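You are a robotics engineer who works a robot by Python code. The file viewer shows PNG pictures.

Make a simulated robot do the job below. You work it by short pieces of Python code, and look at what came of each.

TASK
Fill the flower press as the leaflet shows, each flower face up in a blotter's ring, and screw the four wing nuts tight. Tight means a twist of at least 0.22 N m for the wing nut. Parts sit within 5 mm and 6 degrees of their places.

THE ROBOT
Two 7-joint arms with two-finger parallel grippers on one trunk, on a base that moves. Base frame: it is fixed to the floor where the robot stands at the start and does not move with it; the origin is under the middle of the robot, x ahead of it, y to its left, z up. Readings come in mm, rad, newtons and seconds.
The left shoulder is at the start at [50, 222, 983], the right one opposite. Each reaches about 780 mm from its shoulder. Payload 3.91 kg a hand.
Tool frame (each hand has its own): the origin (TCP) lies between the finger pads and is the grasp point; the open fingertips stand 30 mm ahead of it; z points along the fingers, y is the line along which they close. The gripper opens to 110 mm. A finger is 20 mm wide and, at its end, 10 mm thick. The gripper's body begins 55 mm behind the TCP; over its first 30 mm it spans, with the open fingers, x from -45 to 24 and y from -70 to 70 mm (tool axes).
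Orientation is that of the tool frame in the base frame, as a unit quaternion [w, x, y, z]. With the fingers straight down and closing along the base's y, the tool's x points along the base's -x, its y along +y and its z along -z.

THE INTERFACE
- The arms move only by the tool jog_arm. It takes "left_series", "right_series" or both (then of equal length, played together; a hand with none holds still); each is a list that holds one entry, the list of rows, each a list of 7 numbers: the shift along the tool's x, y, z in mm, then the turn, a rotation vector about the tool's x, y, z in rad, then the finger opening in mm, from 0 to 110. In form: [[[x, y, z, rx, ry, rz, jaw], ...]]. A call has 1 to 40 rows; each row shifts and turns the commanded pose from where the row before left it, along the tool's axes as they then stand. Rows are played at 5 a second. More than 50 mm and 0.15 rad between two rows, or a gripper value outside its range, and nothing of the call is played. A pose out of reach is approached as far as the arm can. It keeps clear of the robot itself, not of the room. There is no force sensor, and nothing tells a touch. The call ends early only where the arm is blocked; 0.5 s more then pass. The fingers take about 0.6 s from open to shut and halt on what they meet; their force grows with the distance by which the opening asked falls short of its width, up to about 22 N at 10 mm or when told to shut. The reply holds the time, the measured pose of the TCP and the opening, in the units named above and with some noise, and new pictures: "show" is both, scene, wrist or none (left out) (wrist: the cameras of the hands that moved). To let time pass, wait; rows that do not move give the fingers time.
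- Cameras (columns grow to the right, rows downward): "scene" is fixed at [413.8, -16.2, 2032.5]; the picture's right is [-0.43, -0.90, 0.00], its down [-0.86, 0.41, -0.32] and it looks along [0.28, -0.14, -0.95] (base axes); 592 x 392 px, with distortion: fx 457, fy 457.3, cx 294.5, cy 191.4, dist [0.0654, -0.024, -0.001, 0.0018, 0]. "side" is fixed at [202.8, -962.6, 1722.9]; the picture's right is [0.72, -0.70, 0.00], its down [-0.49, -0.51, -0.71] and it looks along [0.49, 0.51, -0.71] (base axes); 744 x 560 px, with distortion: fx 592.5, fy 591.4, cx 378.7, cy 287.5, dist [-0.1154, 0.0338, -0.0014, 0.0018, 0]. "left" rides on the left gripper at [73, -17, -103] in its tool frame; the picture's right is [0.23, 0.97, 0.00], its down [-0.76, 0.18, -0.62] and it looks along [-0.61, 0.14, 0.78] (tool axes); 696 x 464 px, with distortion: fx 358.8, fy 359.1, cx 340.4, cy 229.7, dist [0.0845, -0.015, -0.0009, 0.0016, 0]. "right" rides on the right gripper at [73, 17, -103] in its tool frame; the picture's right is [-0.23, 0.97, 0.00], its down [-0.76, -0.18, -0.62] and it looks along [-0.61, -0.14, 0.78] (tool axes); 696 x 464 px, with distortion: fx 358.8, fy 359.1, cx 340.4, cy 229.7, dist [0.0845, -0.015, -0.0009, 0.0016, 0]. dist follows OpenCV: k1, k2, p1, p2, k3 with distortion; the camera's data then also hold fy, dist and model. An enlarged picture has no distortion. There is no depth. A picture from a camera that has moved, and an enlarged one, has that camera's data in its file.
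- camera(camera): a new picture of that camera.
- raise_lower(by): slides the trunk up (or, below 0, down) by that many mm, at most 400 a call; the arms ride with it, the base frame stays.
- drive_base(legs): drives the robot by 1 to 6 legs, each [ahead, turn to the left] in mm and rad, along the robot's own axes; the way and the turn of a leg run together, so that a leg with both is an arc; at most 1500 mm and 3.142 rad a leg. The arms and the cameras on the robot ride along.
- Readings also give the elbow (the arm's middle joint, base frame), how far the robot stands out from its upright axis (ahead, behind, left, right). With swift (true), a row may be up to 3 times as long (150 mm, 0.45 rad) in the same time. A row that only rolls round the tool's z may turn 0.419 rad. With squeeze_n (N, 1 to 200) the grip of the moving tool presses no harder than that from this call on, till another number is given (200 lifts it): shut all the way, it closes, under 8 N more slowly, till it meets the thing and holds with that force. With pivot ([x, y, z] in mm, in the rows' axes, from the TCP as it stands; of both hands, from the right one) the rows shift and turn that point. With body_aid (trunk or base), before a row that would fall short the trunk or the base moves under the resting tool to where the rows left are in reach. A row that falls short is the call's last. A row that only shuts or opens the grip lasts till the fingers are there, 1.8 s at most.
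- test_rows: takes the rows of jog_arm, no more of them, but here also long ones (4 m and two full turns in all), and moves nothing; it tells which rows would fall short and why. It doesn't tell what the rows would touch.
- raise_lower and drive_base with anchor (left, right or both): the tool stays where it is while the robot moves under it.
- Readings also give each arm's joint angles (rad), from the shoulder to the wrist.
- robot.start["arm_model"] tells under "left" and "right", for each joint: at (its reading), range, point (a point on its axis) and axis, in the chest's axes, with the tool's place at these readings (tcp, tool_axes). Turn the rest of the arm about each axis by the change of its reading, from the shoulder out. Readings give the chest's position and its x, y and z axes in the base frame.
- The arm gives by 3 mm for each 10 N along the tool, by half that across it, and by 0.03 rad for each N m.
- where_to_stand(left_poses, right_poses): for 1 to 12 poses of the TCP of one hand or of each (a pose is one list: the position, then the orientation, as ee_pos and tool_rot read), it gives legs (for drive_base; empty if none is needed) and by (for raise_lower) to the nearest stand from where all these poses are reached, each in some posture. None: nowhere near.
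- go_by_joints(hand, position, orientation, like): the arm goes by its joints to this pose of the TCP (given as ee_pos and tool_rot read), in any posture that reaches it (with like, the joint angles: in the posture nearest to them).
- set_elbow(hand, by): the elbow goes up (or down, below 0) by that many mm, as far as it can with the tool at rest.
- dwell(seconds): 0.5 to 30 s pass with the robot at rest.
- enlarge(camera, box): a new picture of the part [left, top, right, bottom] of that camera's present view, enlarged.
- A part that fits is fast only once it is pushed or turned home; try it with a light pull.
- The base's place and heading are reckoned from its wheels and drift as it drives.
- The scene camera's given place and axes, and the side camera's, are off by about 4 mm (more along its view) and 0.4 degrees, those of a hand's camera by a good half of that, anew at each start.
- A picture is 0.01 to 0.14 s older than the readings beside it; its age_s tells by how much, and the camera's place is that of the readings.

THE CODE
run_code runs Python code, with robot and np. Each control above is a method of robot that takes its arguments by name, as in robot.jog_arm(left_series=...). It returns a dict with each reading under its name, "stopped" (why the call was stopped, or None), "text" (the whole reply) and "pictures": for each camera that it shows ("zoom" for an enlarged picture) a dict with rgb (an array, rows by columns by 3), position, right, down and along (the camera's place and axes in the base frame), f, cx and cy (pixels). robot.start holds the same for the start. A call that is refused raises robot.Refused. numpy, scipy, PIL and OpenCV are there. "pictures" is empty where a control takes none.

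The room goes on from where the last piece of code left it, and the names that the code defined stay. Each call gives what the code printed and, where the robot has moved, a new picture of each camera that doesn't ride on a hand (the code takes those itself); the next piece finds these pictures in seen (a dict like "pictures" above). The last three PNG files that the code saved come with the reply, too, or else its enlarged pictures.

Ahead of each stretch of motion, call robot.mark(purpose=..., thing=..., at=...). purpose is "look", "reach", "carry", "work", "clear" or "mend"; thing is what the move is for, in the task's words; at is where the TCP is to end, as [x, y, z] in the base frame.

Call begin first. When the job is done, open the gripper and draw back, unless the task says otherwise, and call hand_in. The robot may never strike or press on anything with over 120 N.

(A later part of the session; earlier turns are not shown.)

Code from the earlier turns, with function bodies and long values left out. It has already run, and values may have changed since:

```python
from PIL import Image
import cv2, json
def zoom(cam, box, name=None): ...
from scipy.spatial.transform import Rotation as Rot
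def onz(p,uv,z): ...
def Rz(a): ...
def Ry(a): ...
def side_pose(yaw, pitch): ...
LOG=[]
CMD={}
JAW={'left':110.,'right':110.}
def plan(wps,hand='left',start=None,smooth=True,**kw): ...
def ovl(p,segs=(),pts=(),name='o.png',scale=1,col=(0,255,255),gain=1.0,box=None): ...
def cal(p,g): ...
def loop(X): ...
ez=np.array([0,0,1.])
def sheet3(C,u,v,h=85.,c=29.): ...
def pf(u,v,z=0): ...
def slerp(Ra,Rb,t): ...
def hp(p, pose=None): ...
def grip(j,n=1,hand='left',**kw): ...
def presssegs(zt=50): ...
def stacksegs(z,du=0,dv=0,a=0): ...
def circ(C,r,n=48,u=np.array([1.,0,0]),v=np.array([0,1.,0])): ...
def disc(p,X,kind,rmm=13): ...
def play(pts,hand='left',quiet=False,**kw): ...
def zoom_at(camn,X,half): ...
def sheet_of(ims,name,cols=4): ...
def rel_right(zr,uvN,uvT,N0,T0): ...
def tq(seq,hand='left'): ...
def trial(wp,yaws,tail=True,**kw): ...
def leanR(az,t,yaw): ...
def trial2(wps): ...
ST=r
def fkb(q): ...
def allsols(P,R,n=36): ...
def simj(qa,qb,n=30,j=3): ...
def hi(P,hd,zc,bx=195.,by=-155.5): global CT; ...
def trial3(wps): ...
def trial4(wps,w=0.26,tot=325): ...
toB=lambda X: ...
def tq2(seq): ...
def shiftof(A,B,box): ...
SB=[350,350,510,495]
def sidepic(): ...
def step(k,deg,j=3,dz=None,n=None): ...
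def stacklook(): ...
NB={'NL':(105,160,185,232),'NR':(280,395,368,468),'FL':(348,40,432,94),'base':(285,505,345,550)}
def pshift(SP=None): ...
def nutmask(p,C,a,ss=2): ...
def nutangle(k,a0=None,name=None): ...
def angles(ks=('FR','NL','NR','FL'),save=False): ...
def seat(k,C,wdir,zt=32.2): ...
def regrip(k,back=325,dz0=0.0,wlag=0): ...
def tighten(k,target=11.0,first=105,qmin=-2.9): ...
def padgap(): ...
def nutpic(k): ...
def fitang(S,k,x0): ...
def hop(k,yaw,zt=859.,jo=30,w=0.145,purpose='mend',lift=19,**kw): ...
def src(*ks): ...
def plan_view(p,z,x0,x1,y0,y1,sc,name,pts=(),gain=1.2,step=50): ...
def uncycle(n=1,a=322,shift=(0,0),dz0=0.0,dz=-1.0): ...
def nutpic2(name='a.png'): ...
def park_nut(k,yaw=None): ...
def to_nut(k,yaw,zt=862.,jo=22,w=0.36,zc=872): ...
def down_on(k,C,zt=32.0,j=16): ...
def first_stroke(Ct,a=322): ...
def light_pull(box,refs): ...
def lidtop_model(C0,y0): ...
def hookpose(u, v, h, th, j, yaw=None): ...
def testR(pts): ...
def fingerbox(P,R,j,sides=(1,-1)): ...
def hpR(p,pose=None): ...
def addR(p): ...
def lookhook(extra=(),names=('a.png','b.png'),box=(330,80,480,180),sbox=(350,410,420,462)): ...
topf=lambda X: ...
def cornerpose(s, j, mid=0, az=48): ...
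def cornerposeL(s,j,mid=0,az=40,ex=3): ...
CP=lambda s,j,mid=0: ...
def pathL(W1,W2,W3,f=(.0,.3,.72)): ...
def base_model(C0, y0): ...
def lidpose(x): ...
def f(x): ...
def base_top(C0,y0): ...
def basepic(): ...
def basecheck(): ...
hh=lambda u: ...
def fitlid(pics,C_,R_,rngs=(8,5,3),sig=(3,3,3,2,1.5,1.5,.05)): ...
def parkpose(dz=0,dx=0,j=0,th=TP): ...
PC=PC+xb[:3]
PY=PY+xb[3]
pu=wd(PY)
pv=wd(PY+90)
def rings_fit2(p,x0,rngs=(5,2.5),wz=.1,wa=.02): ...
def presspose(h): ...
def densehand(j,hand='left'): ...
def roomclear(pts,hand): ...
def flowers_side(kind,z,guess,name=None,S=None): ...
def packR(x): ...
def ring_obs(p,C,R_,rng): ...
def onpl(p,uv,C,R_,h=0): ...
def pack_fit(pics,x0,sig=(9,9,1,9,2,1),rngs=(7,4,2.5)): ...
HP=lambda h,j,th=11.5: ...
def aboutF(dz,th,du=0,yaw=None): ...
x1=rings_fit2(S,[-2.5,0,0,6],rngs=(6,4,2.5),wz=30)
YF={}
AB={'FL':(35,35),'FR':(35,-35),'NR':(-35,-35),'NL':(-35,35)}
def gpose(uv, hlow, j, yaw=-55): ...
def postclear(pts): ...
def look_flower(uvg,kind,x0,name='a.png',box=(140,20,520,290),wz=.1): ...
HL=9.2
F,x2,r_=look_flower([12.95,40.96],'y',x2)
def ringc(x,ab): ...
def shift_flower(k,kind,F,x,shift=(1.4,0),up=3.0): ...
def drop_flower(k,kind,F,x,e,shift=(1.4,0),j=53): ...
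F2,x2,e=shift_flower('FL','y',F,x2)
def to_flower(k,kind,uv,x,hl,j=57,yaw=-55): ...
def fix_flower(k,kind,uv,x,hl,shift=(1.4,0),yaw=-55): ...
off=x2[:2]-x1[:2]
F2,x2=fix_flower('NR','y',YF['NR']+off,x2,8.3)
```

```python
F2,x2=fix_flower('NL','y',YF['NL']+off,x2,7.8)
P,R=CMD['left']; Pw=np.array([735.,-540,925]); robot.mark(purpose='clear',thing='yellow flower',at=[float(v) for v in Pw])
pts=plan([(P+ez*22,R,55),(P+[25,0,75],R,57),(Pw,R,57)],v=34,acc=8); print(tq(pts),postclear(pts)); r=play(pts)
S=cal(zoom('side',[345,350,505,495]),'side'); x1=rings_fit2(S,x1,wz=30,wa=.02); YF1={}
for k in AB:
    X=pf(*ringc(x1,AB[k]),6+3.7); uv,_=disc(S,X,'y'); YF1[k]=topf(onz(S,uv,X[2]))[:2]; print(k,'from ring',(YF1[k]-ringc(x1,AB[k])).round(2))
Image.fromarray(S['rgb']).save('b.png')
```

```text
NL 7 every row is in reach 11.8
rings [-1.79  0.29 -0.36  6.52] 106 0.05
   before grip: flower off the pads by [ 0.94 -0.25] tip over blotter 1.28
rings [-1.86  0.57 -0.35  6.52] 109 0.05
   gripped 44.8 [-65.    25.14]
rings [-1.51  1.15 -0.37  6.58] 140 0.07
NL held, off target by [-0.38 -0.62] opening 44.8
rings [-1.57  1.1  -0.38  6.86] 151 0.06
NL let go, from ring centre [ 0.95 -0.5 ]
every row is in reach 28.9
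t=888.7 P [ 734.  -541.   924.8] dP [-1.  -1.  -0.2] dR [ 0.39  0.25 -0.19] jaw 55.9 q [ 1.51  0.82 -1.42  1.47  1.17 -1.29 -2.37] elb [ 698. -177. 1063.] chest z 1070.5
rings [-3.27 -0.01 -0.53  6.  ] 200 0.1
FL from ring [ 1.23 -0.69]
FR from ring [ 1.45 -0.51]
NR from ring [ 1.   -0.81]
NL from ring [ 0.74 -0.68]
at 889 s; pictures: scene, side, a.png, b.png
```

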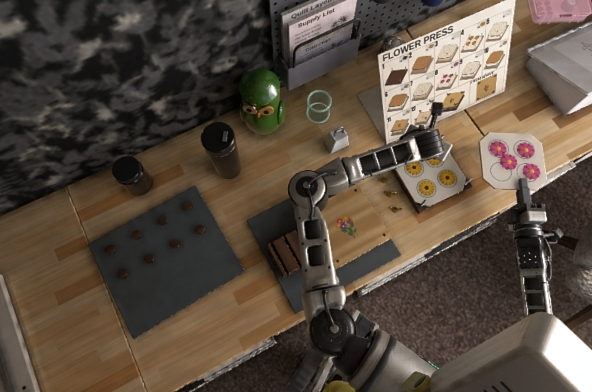

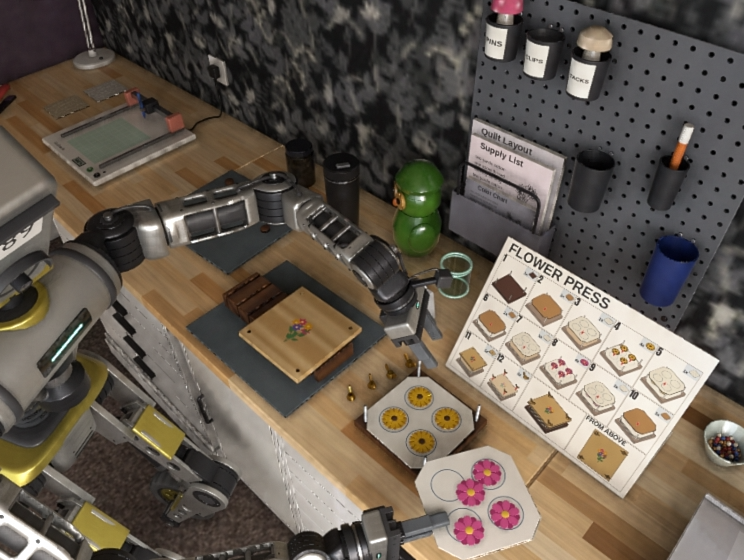

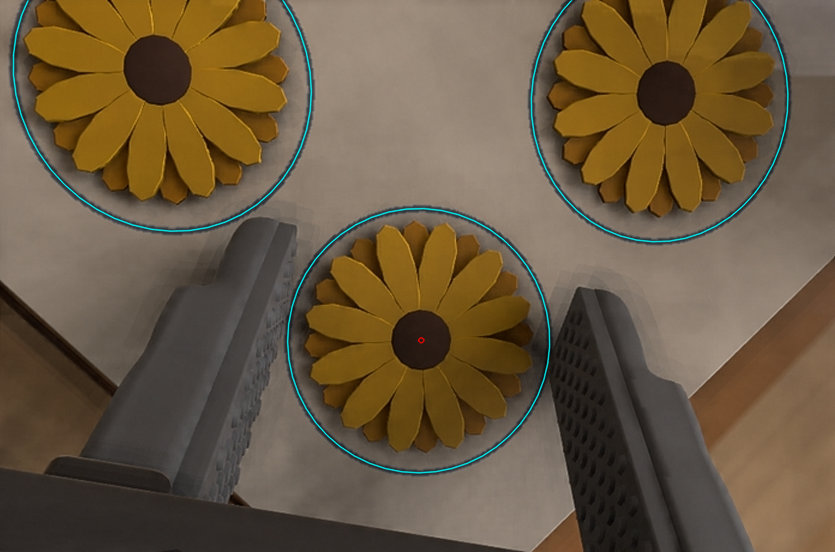

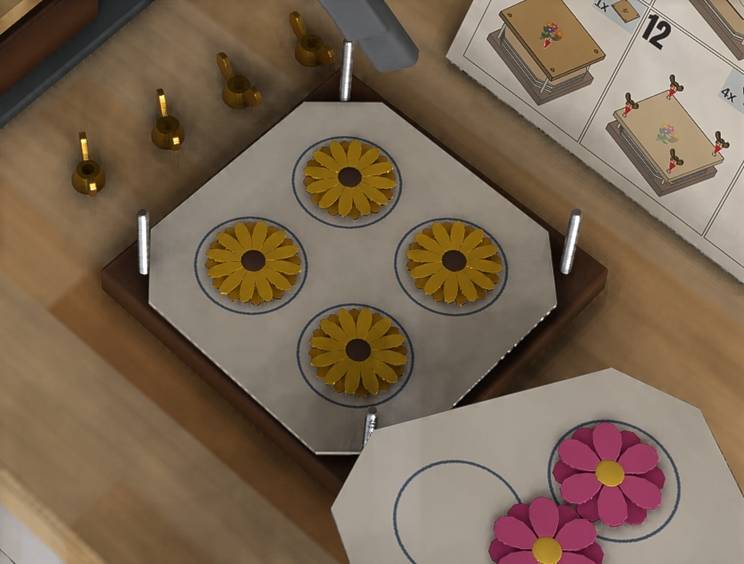

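```python
import os,glob,json
print(os.getcwd()); fs=sorted(glob.glob('*.png')); print(len(fs),fs[:5],fs[-12:])
f0=[f for f in fs if f[0].isdigit()]
if f0:
    im=Image.open(f0[len(f0)//2]); print(f0[len(f0)//2],im.info)
for i,(h,(P,R),r) in enumerate(LOG):
    if 440<r['time_s']<590: print(i,h[0],r['time_s'],P.round(1),round(np.degrees(np.arctan2(R[1,0],R[0,0]))),r[h+'_opening'])
```

```text
/workdir/runs/start0
6 ['a.png', 'b.png', 'c.png', 'leaf1.png', 'leaf2.png'] ['a.png', 'b.png', 'c.png', 'leaf1.png', 'leaf2.png', 't.png']
144 l 441.1 [ 748.2 -675.6  841.5] -48 2.6
145 l 449.3 [ 748.2 -675.6  840.6] -48 2.6
146 l 457.5 [ 748.2 -675.6  840.4] -48 2.6
147 l 461.7 [ 748.2 -675.6  840.6] -83 44.1
148 l 463.7 [ 748.4 -676.   840.3] 177 3.4
149 l 464.8 [ 748.4 -676.   840.2] 142 3.4
150 l 466.0 [ 748.4 -676.   840.1] 107 3.4
151 l 467.2 [ 748.4 -676.   840. ] 72 3.4
152 l 468.3 [ 748.4 -676.   839.9] 37 3.4
153 l 469.5 [ 748.4 -676.   839.8] 2 3.4
154 l 470.7 [ 748.4 -676.   839.7] -33 3.4
155 l 471.8 [ 748.4 -676.   839.6] -53 3.4
156 l 476.0 [ 748.4 -676.   839.6] -83 43.7
157 l 476.9 [ 748.  -675.3  839.6] -83 3.7
158 l 478.6 [ 748.  -675.3  839.5] -118 3.0
159 l 480.1 [ 748.  -675.3  839.4] -153 3.2
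160 l 481.6 [ 748.  -675.3  839.3] 172 4.4
161 l 482.8 [ 748.  -675.3  839.2] 137 5.2
162 l 484.7 [ 748.  -675.3  839.1] 102 6.1
163 l 486.2 [ 748.  -675.3  839. ] 67 6.8
164 l 487.5 [ 748.  -675.3  839. ] 32 8.4
165 l 488.9 [ 748.  -675.3  838.9] -3 9.8
166 l 493.9 [ 748.  -675.3  838.8] -28 10.5
167 l 501.7 [ 630.  -502.8  857. ] 98 30.0
168 l 504.0 [ 629.2 -503.6  841.1] 98 25.9
169 l 504.8 [ 628.4 -503.4  842.6] 98 3.4
170 l 506.2 [ 628.4 -503.4  842.4] 53 5.6
171 l 507.8 [ 628.4 -503.4  842.3] 8 6.3
172 l 509.4 [ 628.4 -503.4  842.2] -37 5.8
173 l 511.1 [ 628.4 -503.4  842.1] -82 5.5
174 l 525.5 [ 628.4 -503.4  842.1] -122 43.6
175 l 526.9 [ 628.6 -503.3  840.9] -122 5.2
176 l 528.7 [ 628.6 -503.3  840.6] 133 8.5
177 l 533.3 [ 628.6 -503.3  838. ] 133 3.4
178 l 534.6 [ 628.6 -503.3  837.9] 101 7.2
179 l 535.9 [ 628.6 -503.3  837.8] 69 13.0
180 l 546.5 [ 596.2 -645.4  859. ] -110 40.0
181 l 559.3 [ 596.1 -645.7  841.4] -114 40.0
182 l 563.5 [ 596.5 -646.1  840.5] -79 3.6
183 l 567.6 [ 596.5 -646.1  840.5] -117 43.6
184 l 568.1 [ 597.1 -646.8  840.5] -117 3.7
185 l 571.2 [ 597.1 -646.8  839.9] 28 8.1
186 l 577.5 [ 597.1 -646.8  840.4] -129 4.8
187 l 582.1 [ 739.  -680.1  859. ] -47 43.6
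188 l 583.1 [ 740.1 -680.4  839. ] -47 43.6
189 l 587.3 [ 740.1 -680.4  839.9] -92 6.2
at 889 s; pictures: none, as the robot has not moved
```

```python
print(SB,NB)
for k in ['SP0','SP','A0','B1','A2','B2','B3','A4','B4','A5','B5','A6','B6','S1','Sx','ZR0','Ts','Ws','FRs','FRr','fr','xs','ta','t0_','done','TURN']:
    v=globals().get(k)
    print(k,type(v).__name__,getattr(v,'shape',None) if not isinstance(v,dict) else (list(v.keys())[:9], v.get('rgb',np.zeros(1)).shape, np.round(v.get('position',0))), str(v)[:80] if not isinstance(v,(dict,np.ndarray)) else '')
ks=[k for k in ['SP0','A0','B1','A2','B2','B3','A4','B4','A5','B5','A6','B6','SP'] if isinstance(globals().get(k),np.ndarray) and globals()[k].ndim==3]
ims=[]
for k in ks:
    im=np.ascontiguousarray(np.clip(globals()[k]*1.2,0,255).astype(np.uint8)[170:564,100:640]); cv2.putText(im,k,(5,380),0,.8,(0,255,255),2); ims.append(Image.fromarray(im))
sheet_of(ims[:6],'a.png',3); sheet_of(ims[6:],'b.png',3)
```

```text
[350, 350, 510, 495] {'NL': (105, 160, 185, 232), 'NR': (280, 395, 368, 468), 'FL': (348, 40, 432, 94), 'base': (285, 505, 345, 550), 'base2': (380, 440, 520, 540)}
SP0 ndarray (564, 744, 3) 
SP ndarray (564, 744, 3) 
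A0 dict (['position', 'right', 'down', 'along', 'f', 'cx', 'cy', 'age_s', 'rgb'], (460, 696, 3), array([ 167., -605.,  825.])) 
B1 dict (['position', 'right', 'down', 'along', 'f', 'cx', 'cy', 'age_s', 'rgb'], (460, 696, 3), array([ 167., -605.,  825.])) 
A2 dict (['position', 'right', 'down', 'along', 'f', 'cx', 'cy', 'age_s', 'rgb'], (460, 696, 3), array([ 167., -605.,  825.])) 
B2 dict (['position', 'right', 'down', 'along', 'f', 'cx', 'cy', 'age_s', 'rgb'], (460, 696, 3), array([ 167., -605.,  825.])) 
B3 dict (['position', 'right', 'down', 'along', 'f', 'cx', 'cy', 'age_s', 'rgb'], (460, 696, 3), array([ 167., -605.,  825.])) 
A4 dict (['position', 'right', 'down', 'along', 'f', 'cx', 'cy', 'age_s', 'rgb'], (460, 696, 3), array([ 168., -605.,  826.])) 
B4 dict (['position', 'right', 'down', 'along', 'f', 'cx', 'cy', 'age_s', 'rgb'], (460, 696, 3), array([ 168., -605.,  825.])) 
A5 dict (['position', 'right', 'down', 'along', 'f', 'cx', 'cy', 'age_s', 'rgb'], (460, 696, 3), array([ 167., -605.,  826.])) 
B5 dict (['position', 'right', 'down', 'along', 'f', 'cx', 'cy', 'age_s', 'rgb'], (460, 696, 3), array([ 167., -605.,  826.])) 
A6 dict (['position', 'right', 'down', 'along', 'f', 'cx', 'cy', 'age_s', 'rgb'], (460, 696, 3), array([ 167., -605.,  825.])) 
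B6 dict (['position', 'right', 'down', 'along', 'f', 'cx', 'cy', 'age_s', 'rgb'], (460, 696, 3), array([ 167., -605.,  825.])) 
S1 dict (['position', 'right', 'down', 'along', 'f', 'cx', 'cy', 'age_s', 'rgb'], (564, 744, 3), array([ 203., -963., 1723.])) 
Sx dict (['position', 'right', 'down', 'along', 'f', 'cx', 'cy', 'age_s', 'rgb'], (564, 744, 3), array([ 204., -965., 1723.])) 
ZR0 dict (['position', 'right', 'down', 'along', 'f', 'cx', 'cy', 'age_s', 'rgb'], (460, 696, 3), array([ 168., -605.,  825.])) 
Ts ndarray (3,) 
Ws dict (['NL', 'FL', 'NR'], (1,), np.int64(0)) 
FRs ndarray (3,) 
FRr ndarray (3,) 
fr dict (['position', 'right', 'down', 'along', 'f', 'cx', 'cy', 'age_s', 'rgb'], (460, 696, 3), array([ 167., -605.,  825.])) 
xs dict (['NR', 'FL', 'FR'], (1,), np.int64(0)) 
ta float None 50.05212616920471
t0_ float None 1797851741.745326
done bool None False
TURN dict (['FR', 'NL', 'NR', 'FL'], (1,), np.int64(0)) 
Traceback (most recent call last):
  File "code275", line 9, in <module>
    sheet_of(ims[:6],'a.png',3); sheet_of(ims[6:],'b.png',3)
                                 ~~~~~~~~^^^^^^^^^^^^^^^^^^^
  File "code61", line 14, in sheet_of
    w=max(i.width for i in ims);h=max(i.height for i in ims); S=Image.new('RGB',(w*min(cols,len(ims)),h*((len(ims)+cols-1)//cols)))
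ValueError: max() iterable argument is empty
at 889 s; pictures: a.png
```

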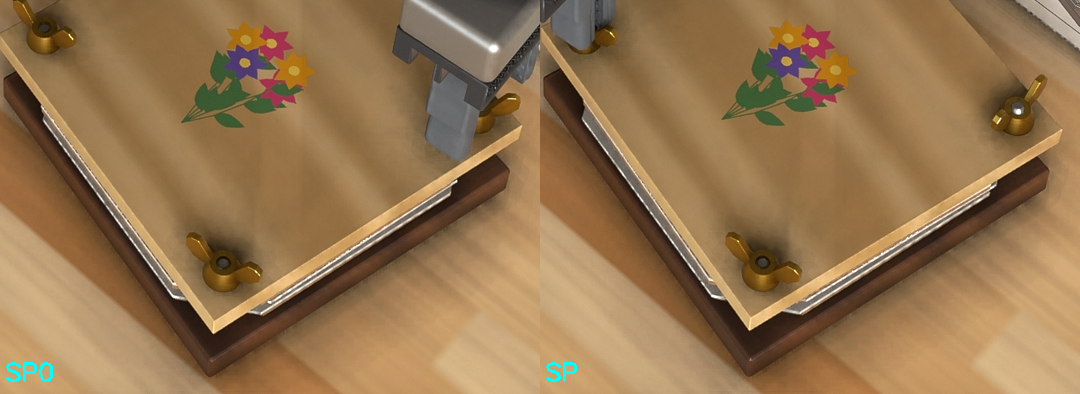

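```python
def gam(p,g=0.55,k=1.3): return np.ascontiguousarray((np.clip(p['rgb']/255.*k,0,1)**g*255).astype(np.uint8))
ims=[]
for k in ['ZR0','A0','A2','A4','A5','A6','B1','B2','B3','B4','B5','B6','fr']:
    p=globals()[k]; im=gam(p); cv2.putText(im,k+' f%d'%p['f'],(5,440),0,.8,(0,255,255),2); ims.append(Image.fromarray(im))
sheet_of(ims[:6],'a.png',3); sheet_of(ims[6:12],'b.png',3); ims[12].save('c.png')
```

```text
at 889 s; pictures: c.png
```

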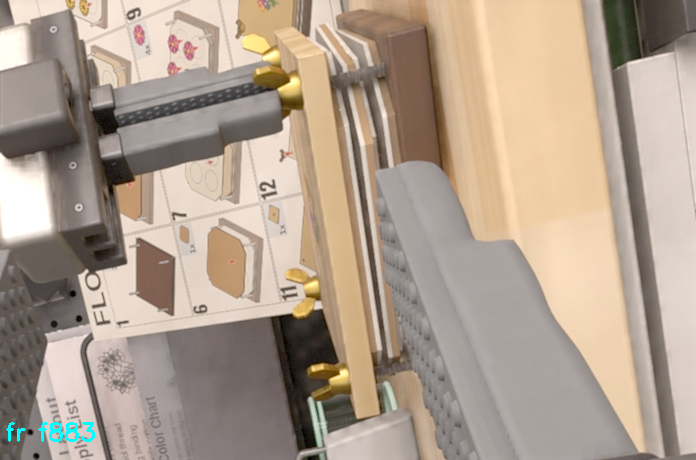

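View /workdir/runs/start0/a.png

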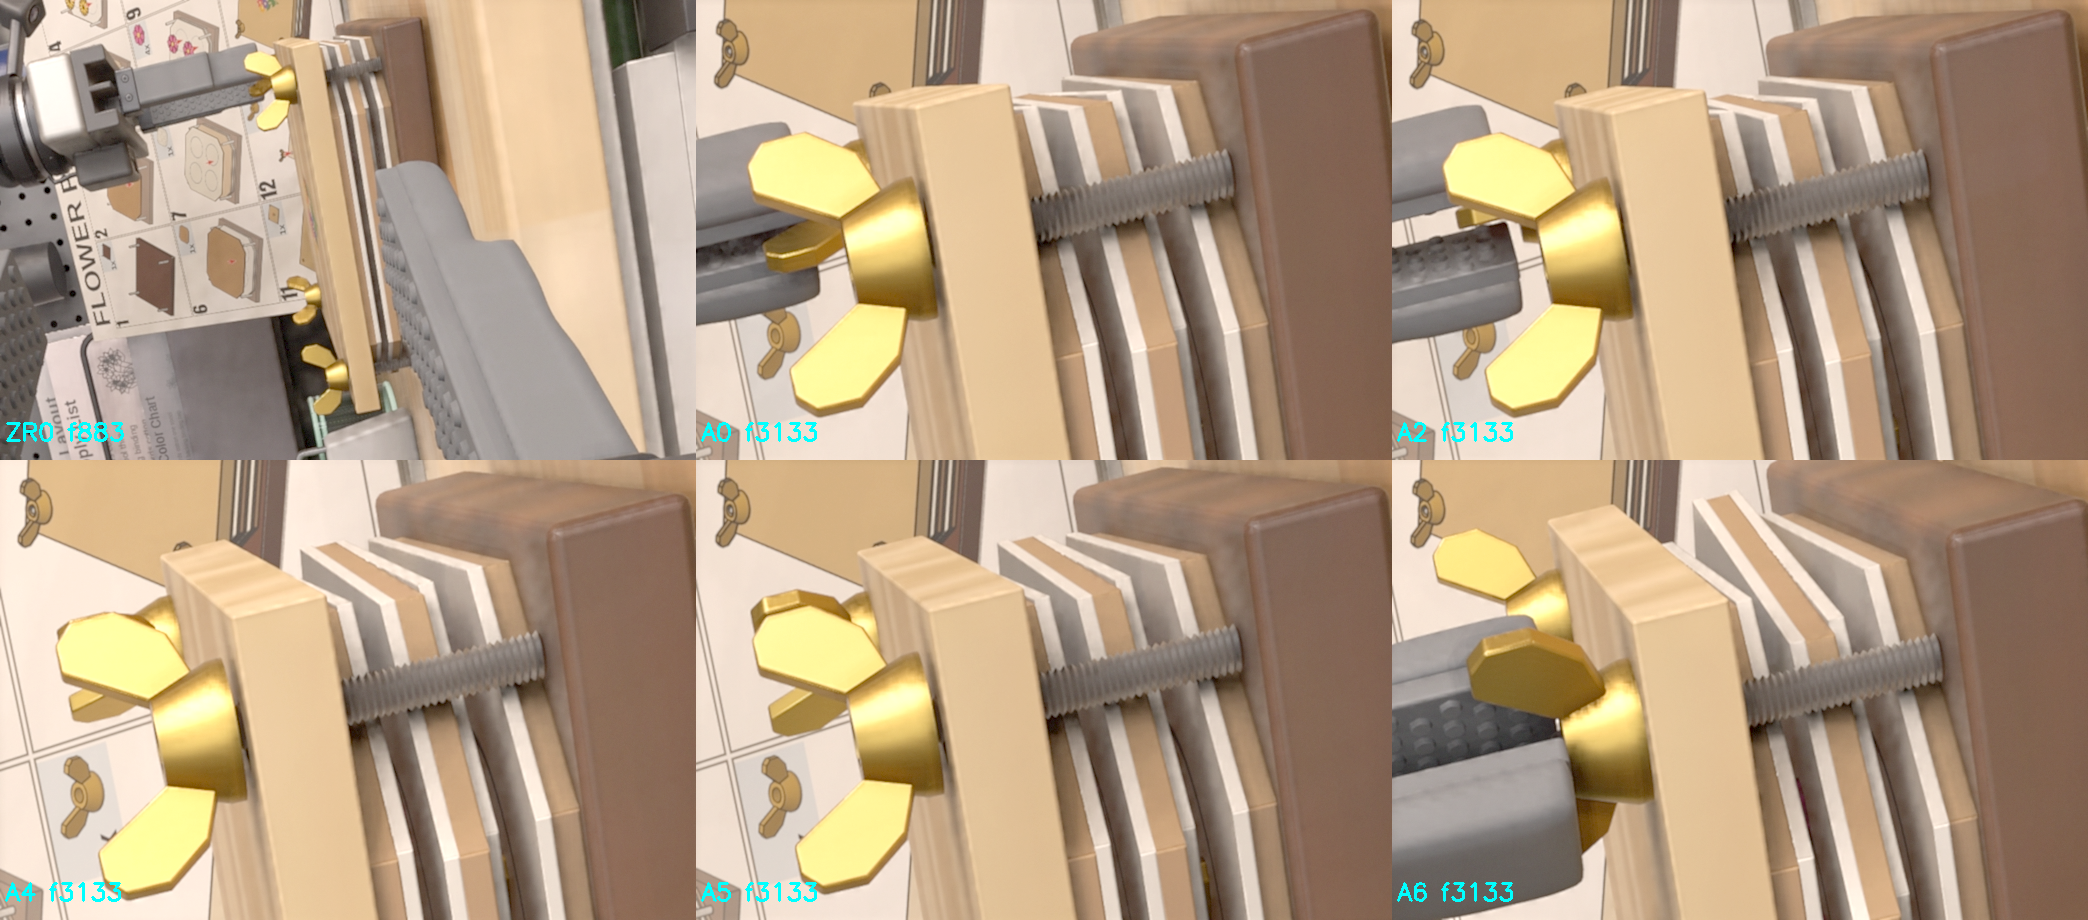

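View /workdir/runs/start0/b.png

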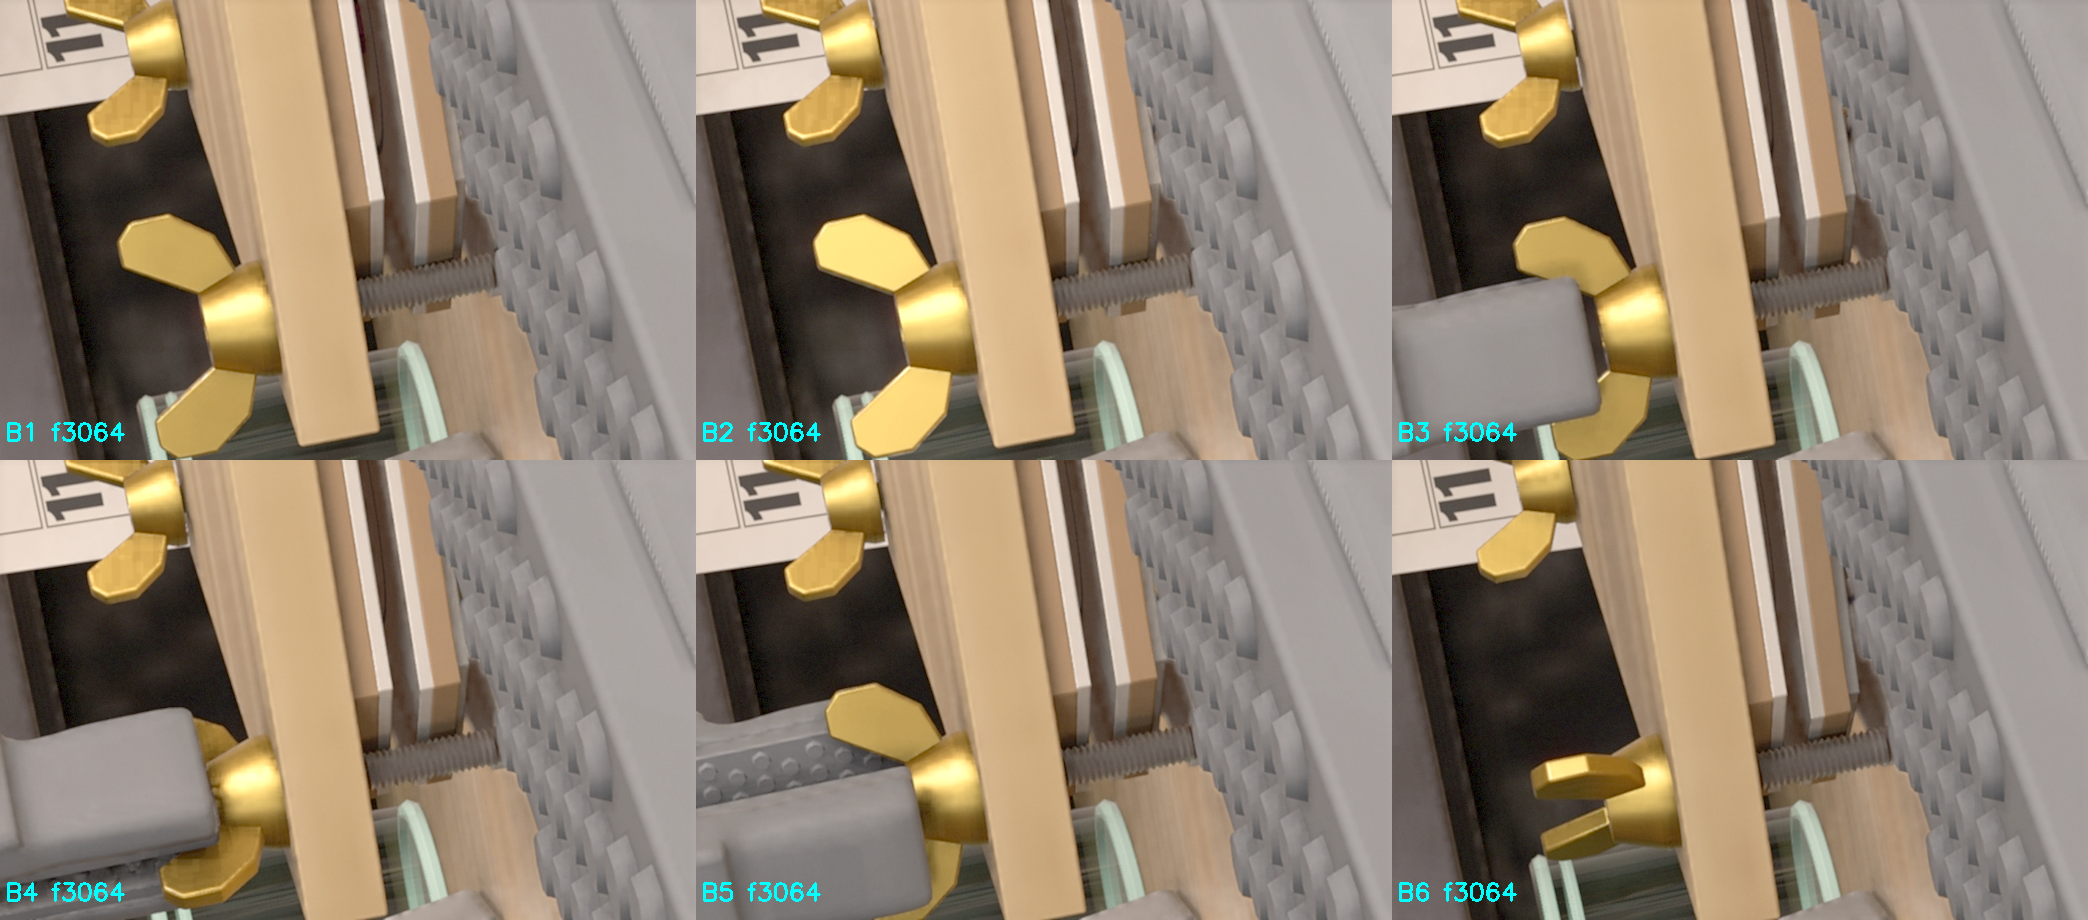

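```python
CMD['right']=(CMD['right'][0]+ez*2.7,CMD['right'][1])
P,R=CMD['right']; Cg=P+R@[-19.5,-4,87]
Sg_=zoom_at('side',Cg,58); Cg_=zoom_at('scene',Cg,40)
g=topf(Cg); xp=pack_fit([Sg_,Cg_],[*g,-28-PY,1,0],sig=(9,9,2,9,2,1),rngs=(9,5,2.5))
Cp,Rp_=pf(*xp[:3]),packR(xp); print('pack top centre in tool',R.T@(Cp-P),'rot',np.degrees(Rot.from_matrix(Rp_@(Rz(-28)@Ry(.5)).T).as_rotvec()))
ovl(Sg_,loop(sheet3(Cp,Rp_[:,0],Rp_[:,1])),name='a.png',scale=1.3)
PKT=(R.T@(Cp-P),R.T@Rp_)
for k,g in dict(FR=(31,-38),NR=(-33,-46),NL=(-7,11),FL=(31,37)).items():
    uv,r_=disc(Sg_,Cp+Rp_@[*g,3.7],'p'); print(k,onpl(Sg_,uv,Cp,Rp_,3.7)[:2].round(1))
zoom('right',[250,20,420,240],'b.png')
```

```text
pack [ -84.94 -190.99   73.93  -29.01    0.6     0.21] [202, 187] 0.17
pack top centre in tool [-17.68  -2.17  84.81] rot [ 0.23 -0.01  0.02]
FR [ 32.  -38.2]
NR [-31.8 -46.3]
NL [-6.  11.7]
FL [33.2 36.7]
at 893 s; pictures: a.png, b.png
```

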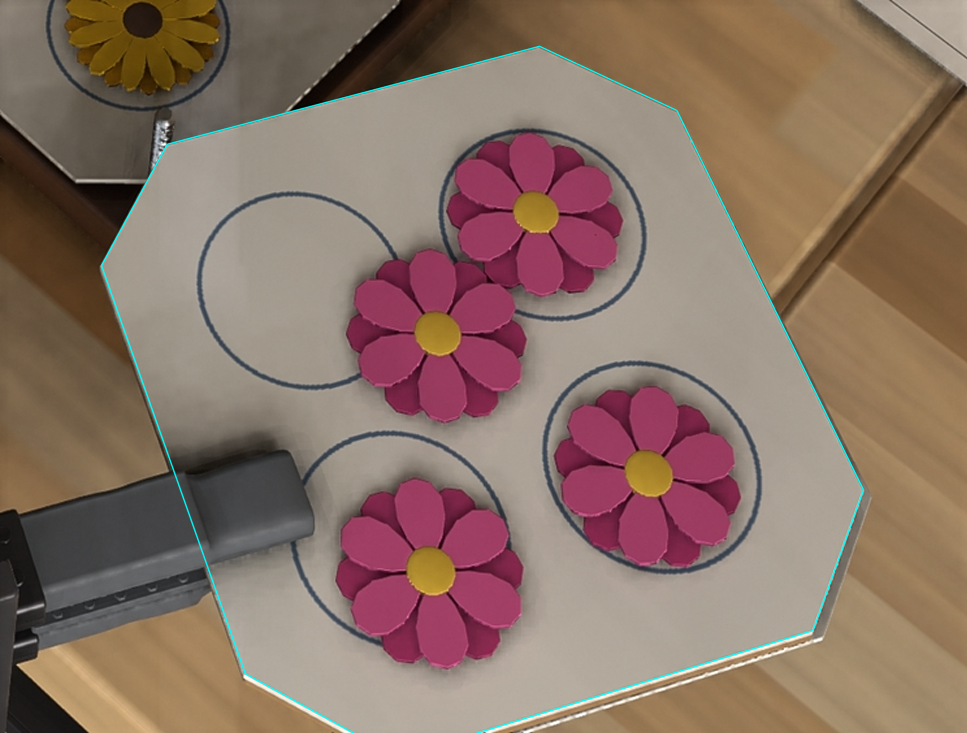

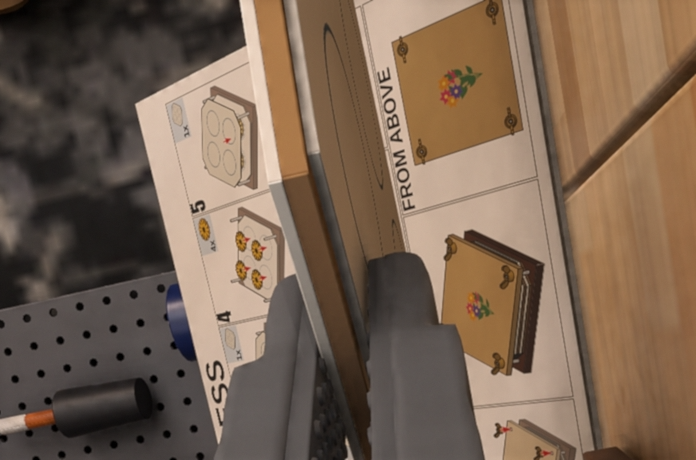

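```python
def packpose(du,dv,hfar,th,tl=None):
    t_=np.array([PKT[0][0],0,PKT[0][2]]) if tl is None else tl
    R_=side_pose(PY,th); C=pf(du,dv,hfar+85*np.sin(np.radians(th))+4*np.cos(np.radians(th))); return C-R_@t_,R_,0
P,R=CMD['right']; Pa,Ra,_=packpose(-1.1,0.6,58,4)
pts=plan([(P+(Pa-P)*.45+ez*10,slerp(R,Ra,.5),0),(Pa+ez*4-pv*14,slerp(R,Ra,.93),0),(Pa,Ra,0)],hand='right',v=20,acc=4,w=0.06)
print(len(pts),Pa,testR(pts+plan([packpose(-1.1,.6,7,11.5)],hand='right',start=pts[-1])))
print([round(float((P_+R_@[0,14,30])[2]-PC[2])) for P_,R_,_ in pts])
robot.mark(purpose='mend',thing='blotter',at=[float(v) for v in packpose(-1.1,.6,6.5,11.5)[0]])
r=play(pts,'right')
def lookpack(name='a.png'):
    P,R=CMD['right']; Cg=P+R@(PKT[0]*[1,0,1]+[0,-4,0]); S=cal(zoom('side',[345,335,505,490]),'side'); Cc=cal(zoom('scene',[385,120,495,215]),'scene')
    th=np.degrees(np.arcsin(-R[2,2])); xp=pack_fit([S,Cc],[*topf(Cg),0,th,0],sig=(9,9,.7,9,.7,.7),rngs=(6,4,2.5))
    Cp,Rp_=pf(*xp[:3]),packR(xp); print('predicted',topf(Cg),'mid centre',topf(Cp-Rp_[:,2]*4))
    ovl(S,loop(sheet3(Cp,Rp_[:,0],Rp_[:,1]))+presssegs(49.5)[:4],name=name,scale=1.3); return xp
xp=lookpack()
```

```text
14 [ 603.29 -598.34  832.04] every row is in reach
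[59, 60, 62, 65, 67, 68, 68, 67, 66, 65, 63, 61, 59, 58]
t=898.2 P [ 603.9 -597.7  834.8] dP [0.61 0.64 2.76] dR [-0.14  0.07 -0.17] jaw 7.1 q [ 1.02  0.11 -1.39  0.99  0.12  0.22 -0.67] elb [ 140. -537.  917.] chest z 1070.5
pack [ 0.92  0.66 71.37 -0.29  4.    0.19] [179, 107] 0.19
predicted [-0.82  0.6  71.91] mid centre [ 0.64  0.68 67.38]
at 898 s; pictures: scene, side, a.png
```

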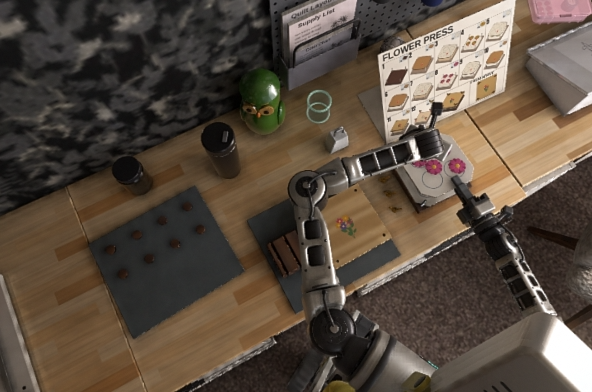

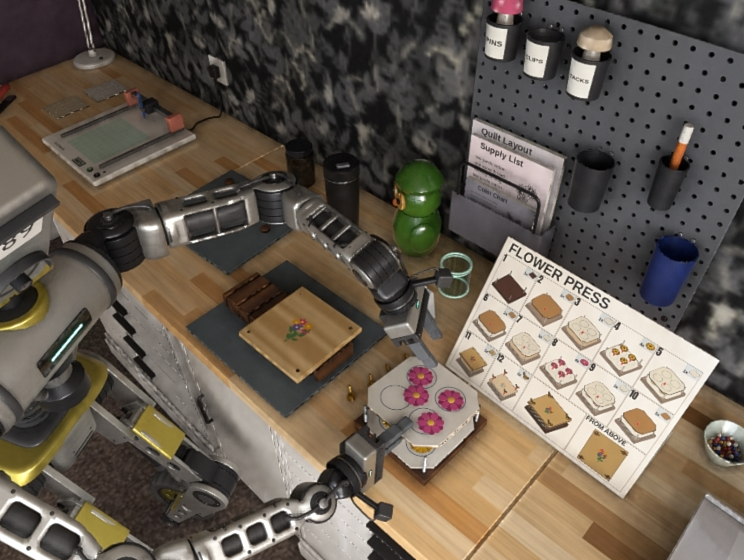

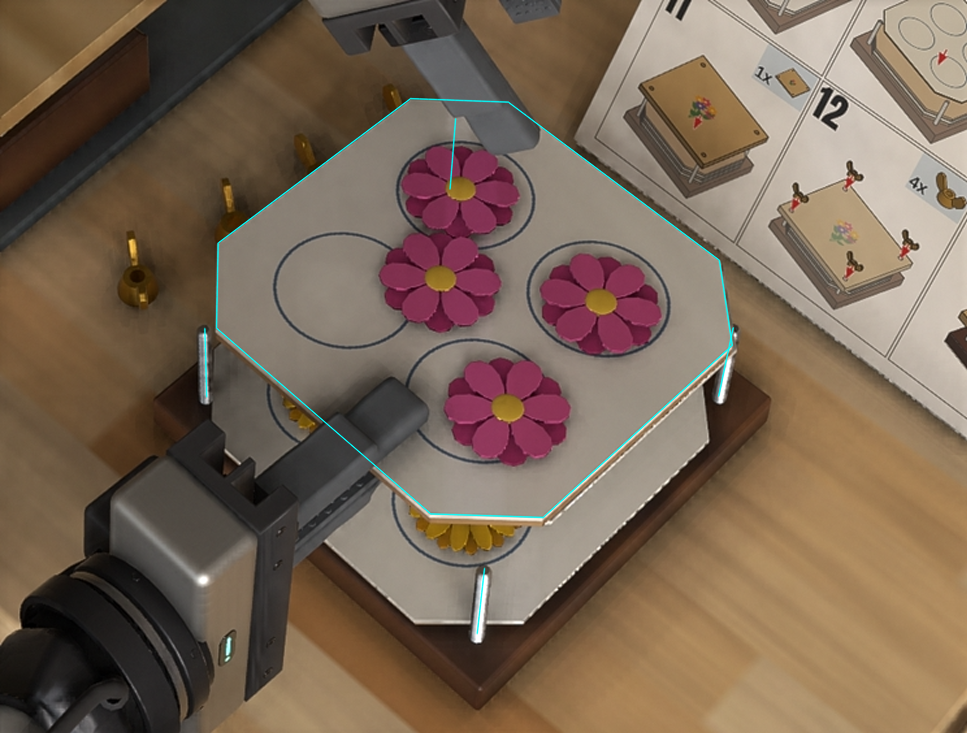

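```python
PKT=(PKT[0]+[0,0,1.7],PKT[1]); BP0=basepic()
pts=plan([packpose(-3.2,.6,52,5.5),packpose(-3.2,.6,40,8),packpose(-1.8,.6,25,10.5)],hand='right',v=5,acc=2.5,w=0.025)
r=play(pts,'right'); basecheck(); xp=lookpack()
```

```text
t=902.0 P [ 601.3 -597.   820.6] dP [-0.83  1.36  2.21] dR [-0.12  0.05  0.13] jaw 7.1 q [ 1.11  0.12 -1.54  1.    0.14  0.16 -0.56] elb [ 146. -548.  937.] chest z 1070.5
base shift px (array([0.01, 0.05]), 0.99)
pack [-0.96  1.12 47.07  0.24 10.67  0.69] [174, 113] 0.24
predicted [-1.07  0.6  48.36] mid centre [-1.7   1.17 43.14]
at 902 s; pictures: scene, side, a.png
```

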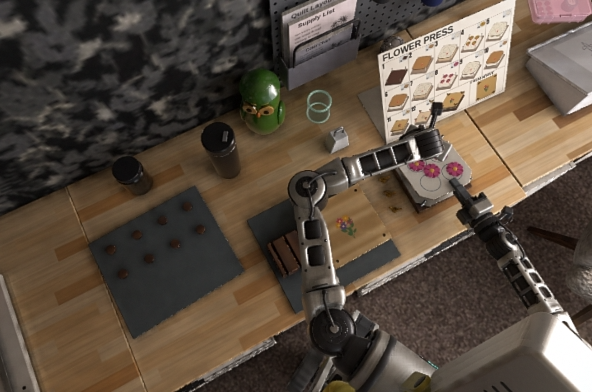

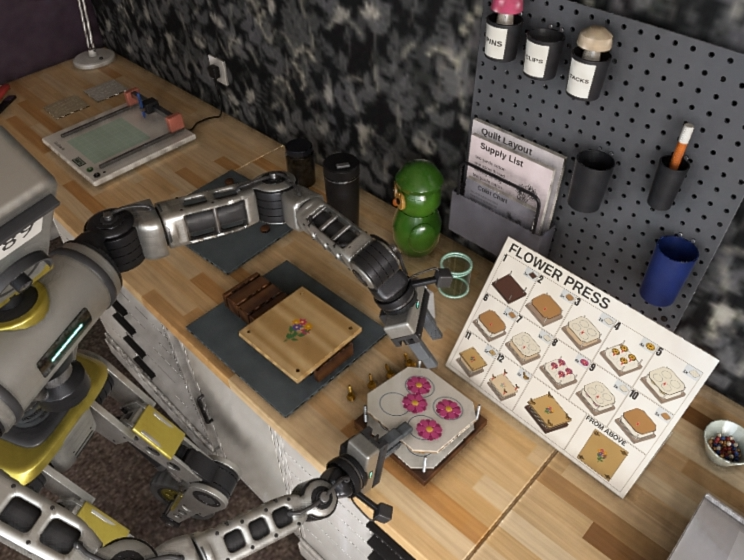

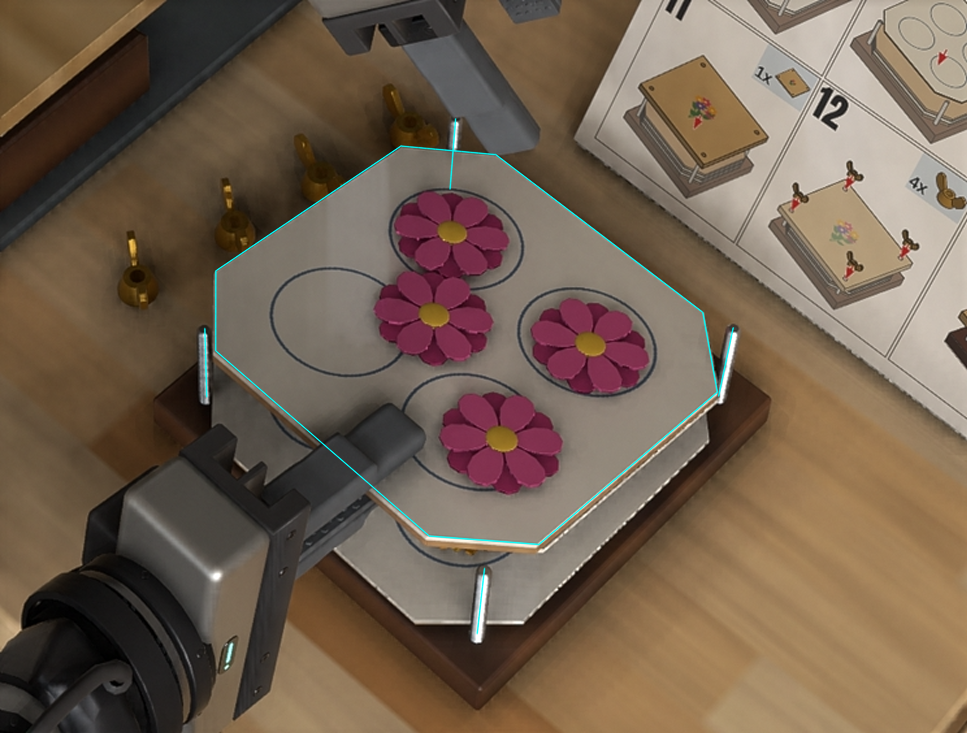

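```python
pts=plan([packpose(-1.8,0,7.6,11.8)],hand='right',v=4,acc=2,w=0.025); r=play(pts,'right'); basecheck()
P,R=CMD['right']; T=topf(P+R@[0,4,30]); print(T); t12=np.tan(np.radians(11.8))
pts=[hookpose(T[0],T[1],T[2],11.8,j) for j in(10,15,20)]+[hookpose(T[0]-d,T[1],T[2]+d*t12,11.8,j) for d,j in((1.5,25),(3.5,30),(5.5,34),(7,36))]
r=play(pts,'right',squeeze_n=200); basecheck()
S=cal(zoom('side',[345,335,505,490]),'side'); xp=pack_fit([S,cal(zoom('scene',[385,120,495,215]),'scene')],[-3,0,31,0,11.8,0],sig=(9,9,.7,9,.7,.7),rngs=(6,4,2.5))
Z,S=lookhook(sbox=(345,350,505,495),box=(280,20,520,200))
```

```text
t=905.6 P [ 603.  -599.9  805.7] dP [ 0.48 -0.95  0.91] dR [-0.19  0.2  -0.04] jaw 7.1 q [ 1.11  0.1  -1.57  0.95  0.14  0.18 -0.55] elb [ 150. -546.  938.] chest z 1070.5
base shift px (array([0.1 , 0.35]), 0.93)
[-57.93 -17.68  36.54]
t=908.1 P [ 599.2 -599.6  821.3] dP [ 0.81 -0.57  1.35] dR [-0.11 -0.21  0.13] jaw 36.2 q [ 1.13  0.13 -1.58  1.02  0.14  0.15 -0.53] elb [ 145. -552.  945.] chest z 1070.5
base shift px (array([0.21, 0.44]), 0.93)
pack [-2.45 -0.95 32.04 -0.71 12.45  0.25] [163, 115] 0.18
at 908 s; pictures: scene, side, a.png, b.png
```

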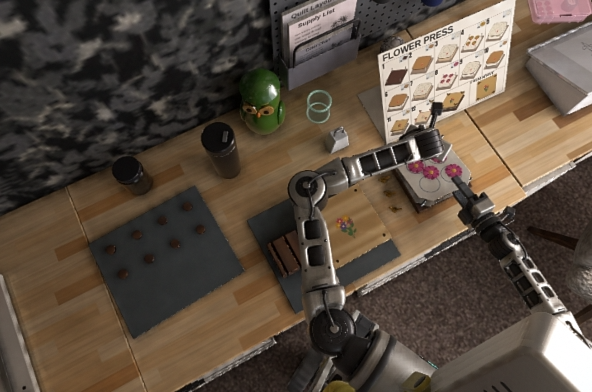

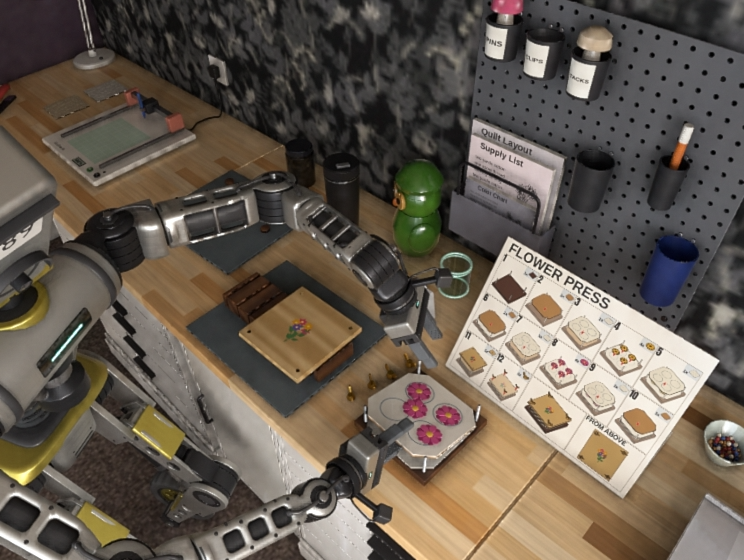

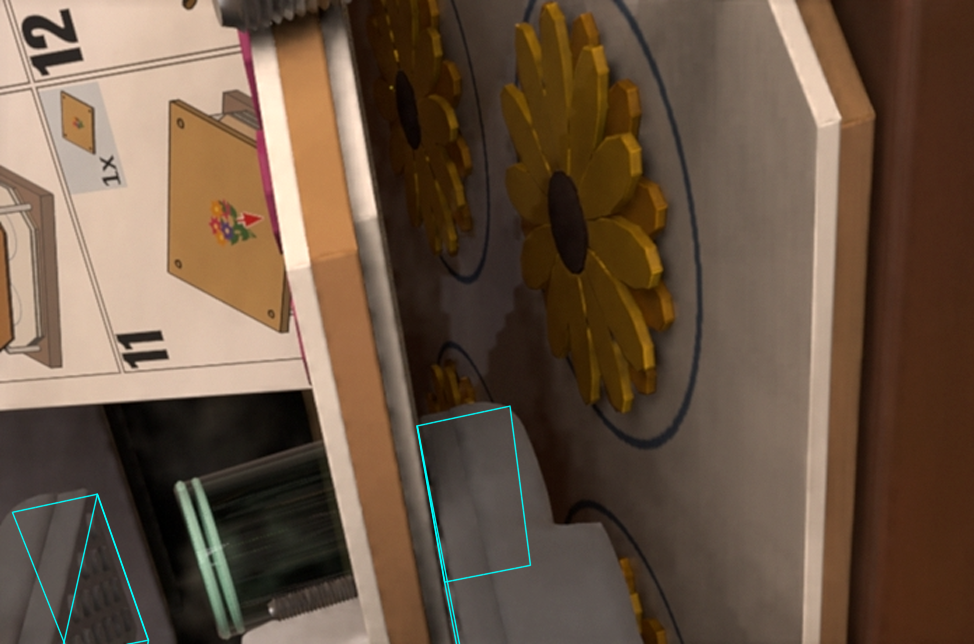

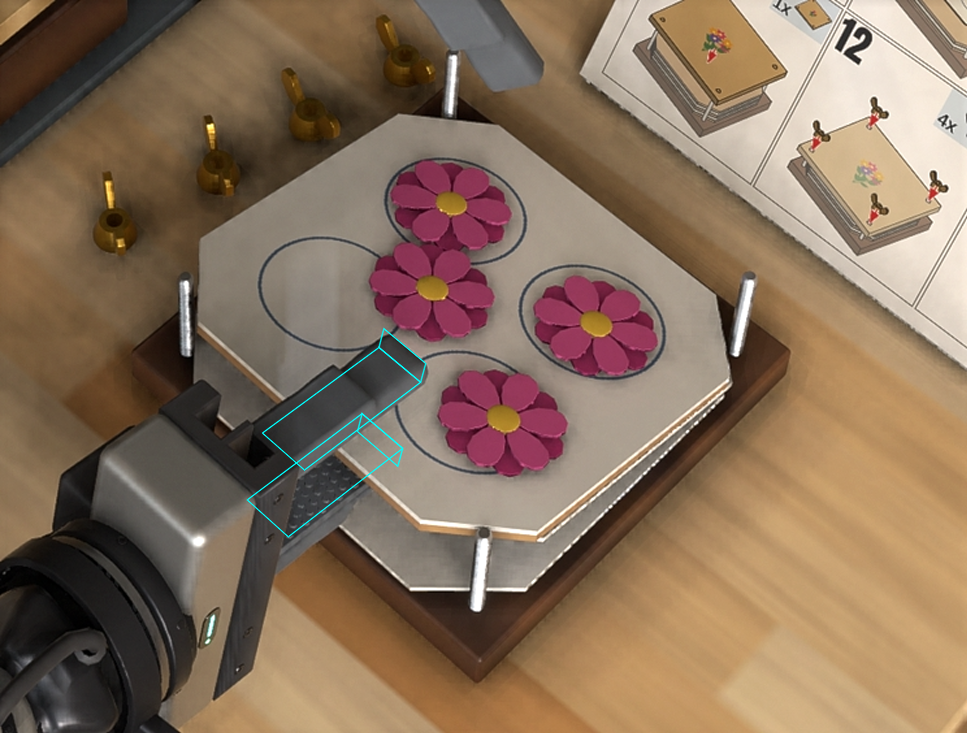

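```python
v_=T[1]
pts=plan([hookpose(-69,v_,31,13,38),hookpose(-75,v_,24,15.5,42),hookpose(-80,v_,18.3,18.5,44),hookpose(-82,v_,17.0,19,44)],hand='right',v=3.2,acc=2,w=0.03)
r=play(pts,'right'); Z,S=lookhook(sbox=(345,350,505,495),box=(300,20,500,180),names=('c.png','b.png'))
pts=plan([hookpose(-88,v_,16.6,19,44),hookpose(-93,v_,16.2,19,44)],hand='right',v=2.2,acc=2)
robot.mark(purpose='clear',thing='blotter',at=[float(v) for v in pts[-1][0]])
r=play(pts,'right'); basecheck()
S=cal(zoom('side',[345,350,505,495]),'side'); xm=rings_fit2(S,[-3,0,0,17.6],wz=30); ovl(S,stacksegs(17.6,*xm[:3]),name='b.png',scale=1.3)
Z=hpR(zoom('right',[300,20,500,180])); Image.fromarray(gam(Z)).save('a.png')
```

```text
t=910.1 P [ 585.7 -599.8  806.9] dP [-0.1  -0.54  1.13] dR [ 0.12 -0.18  0.05] jaw 43.1 q [ 1.25  0.16 -1.76  1.09  0.2   0.08 -0.4 ] elb [ 142. -565.  974.] chest z 1070.5
t=911.6 P [ 576.5 -600.2  807.4] dP [ 1.7  -0.74  2.43] dR [ 0.03 -0.18  0.18] jaw 43.0 q [ 1.24  0.2  -1.75  1.15  0.19  0.07 -0.41] elb [ 128. -570.  970.] chest z 1070.5
base shift px (array([-0.09,  0.74]), 0.96)
rings [-3.35 -0.3  -1.52 17.6 ] 204 0.1
at 912 s; pictures: scene, side, c.png, b.png, a.png
```

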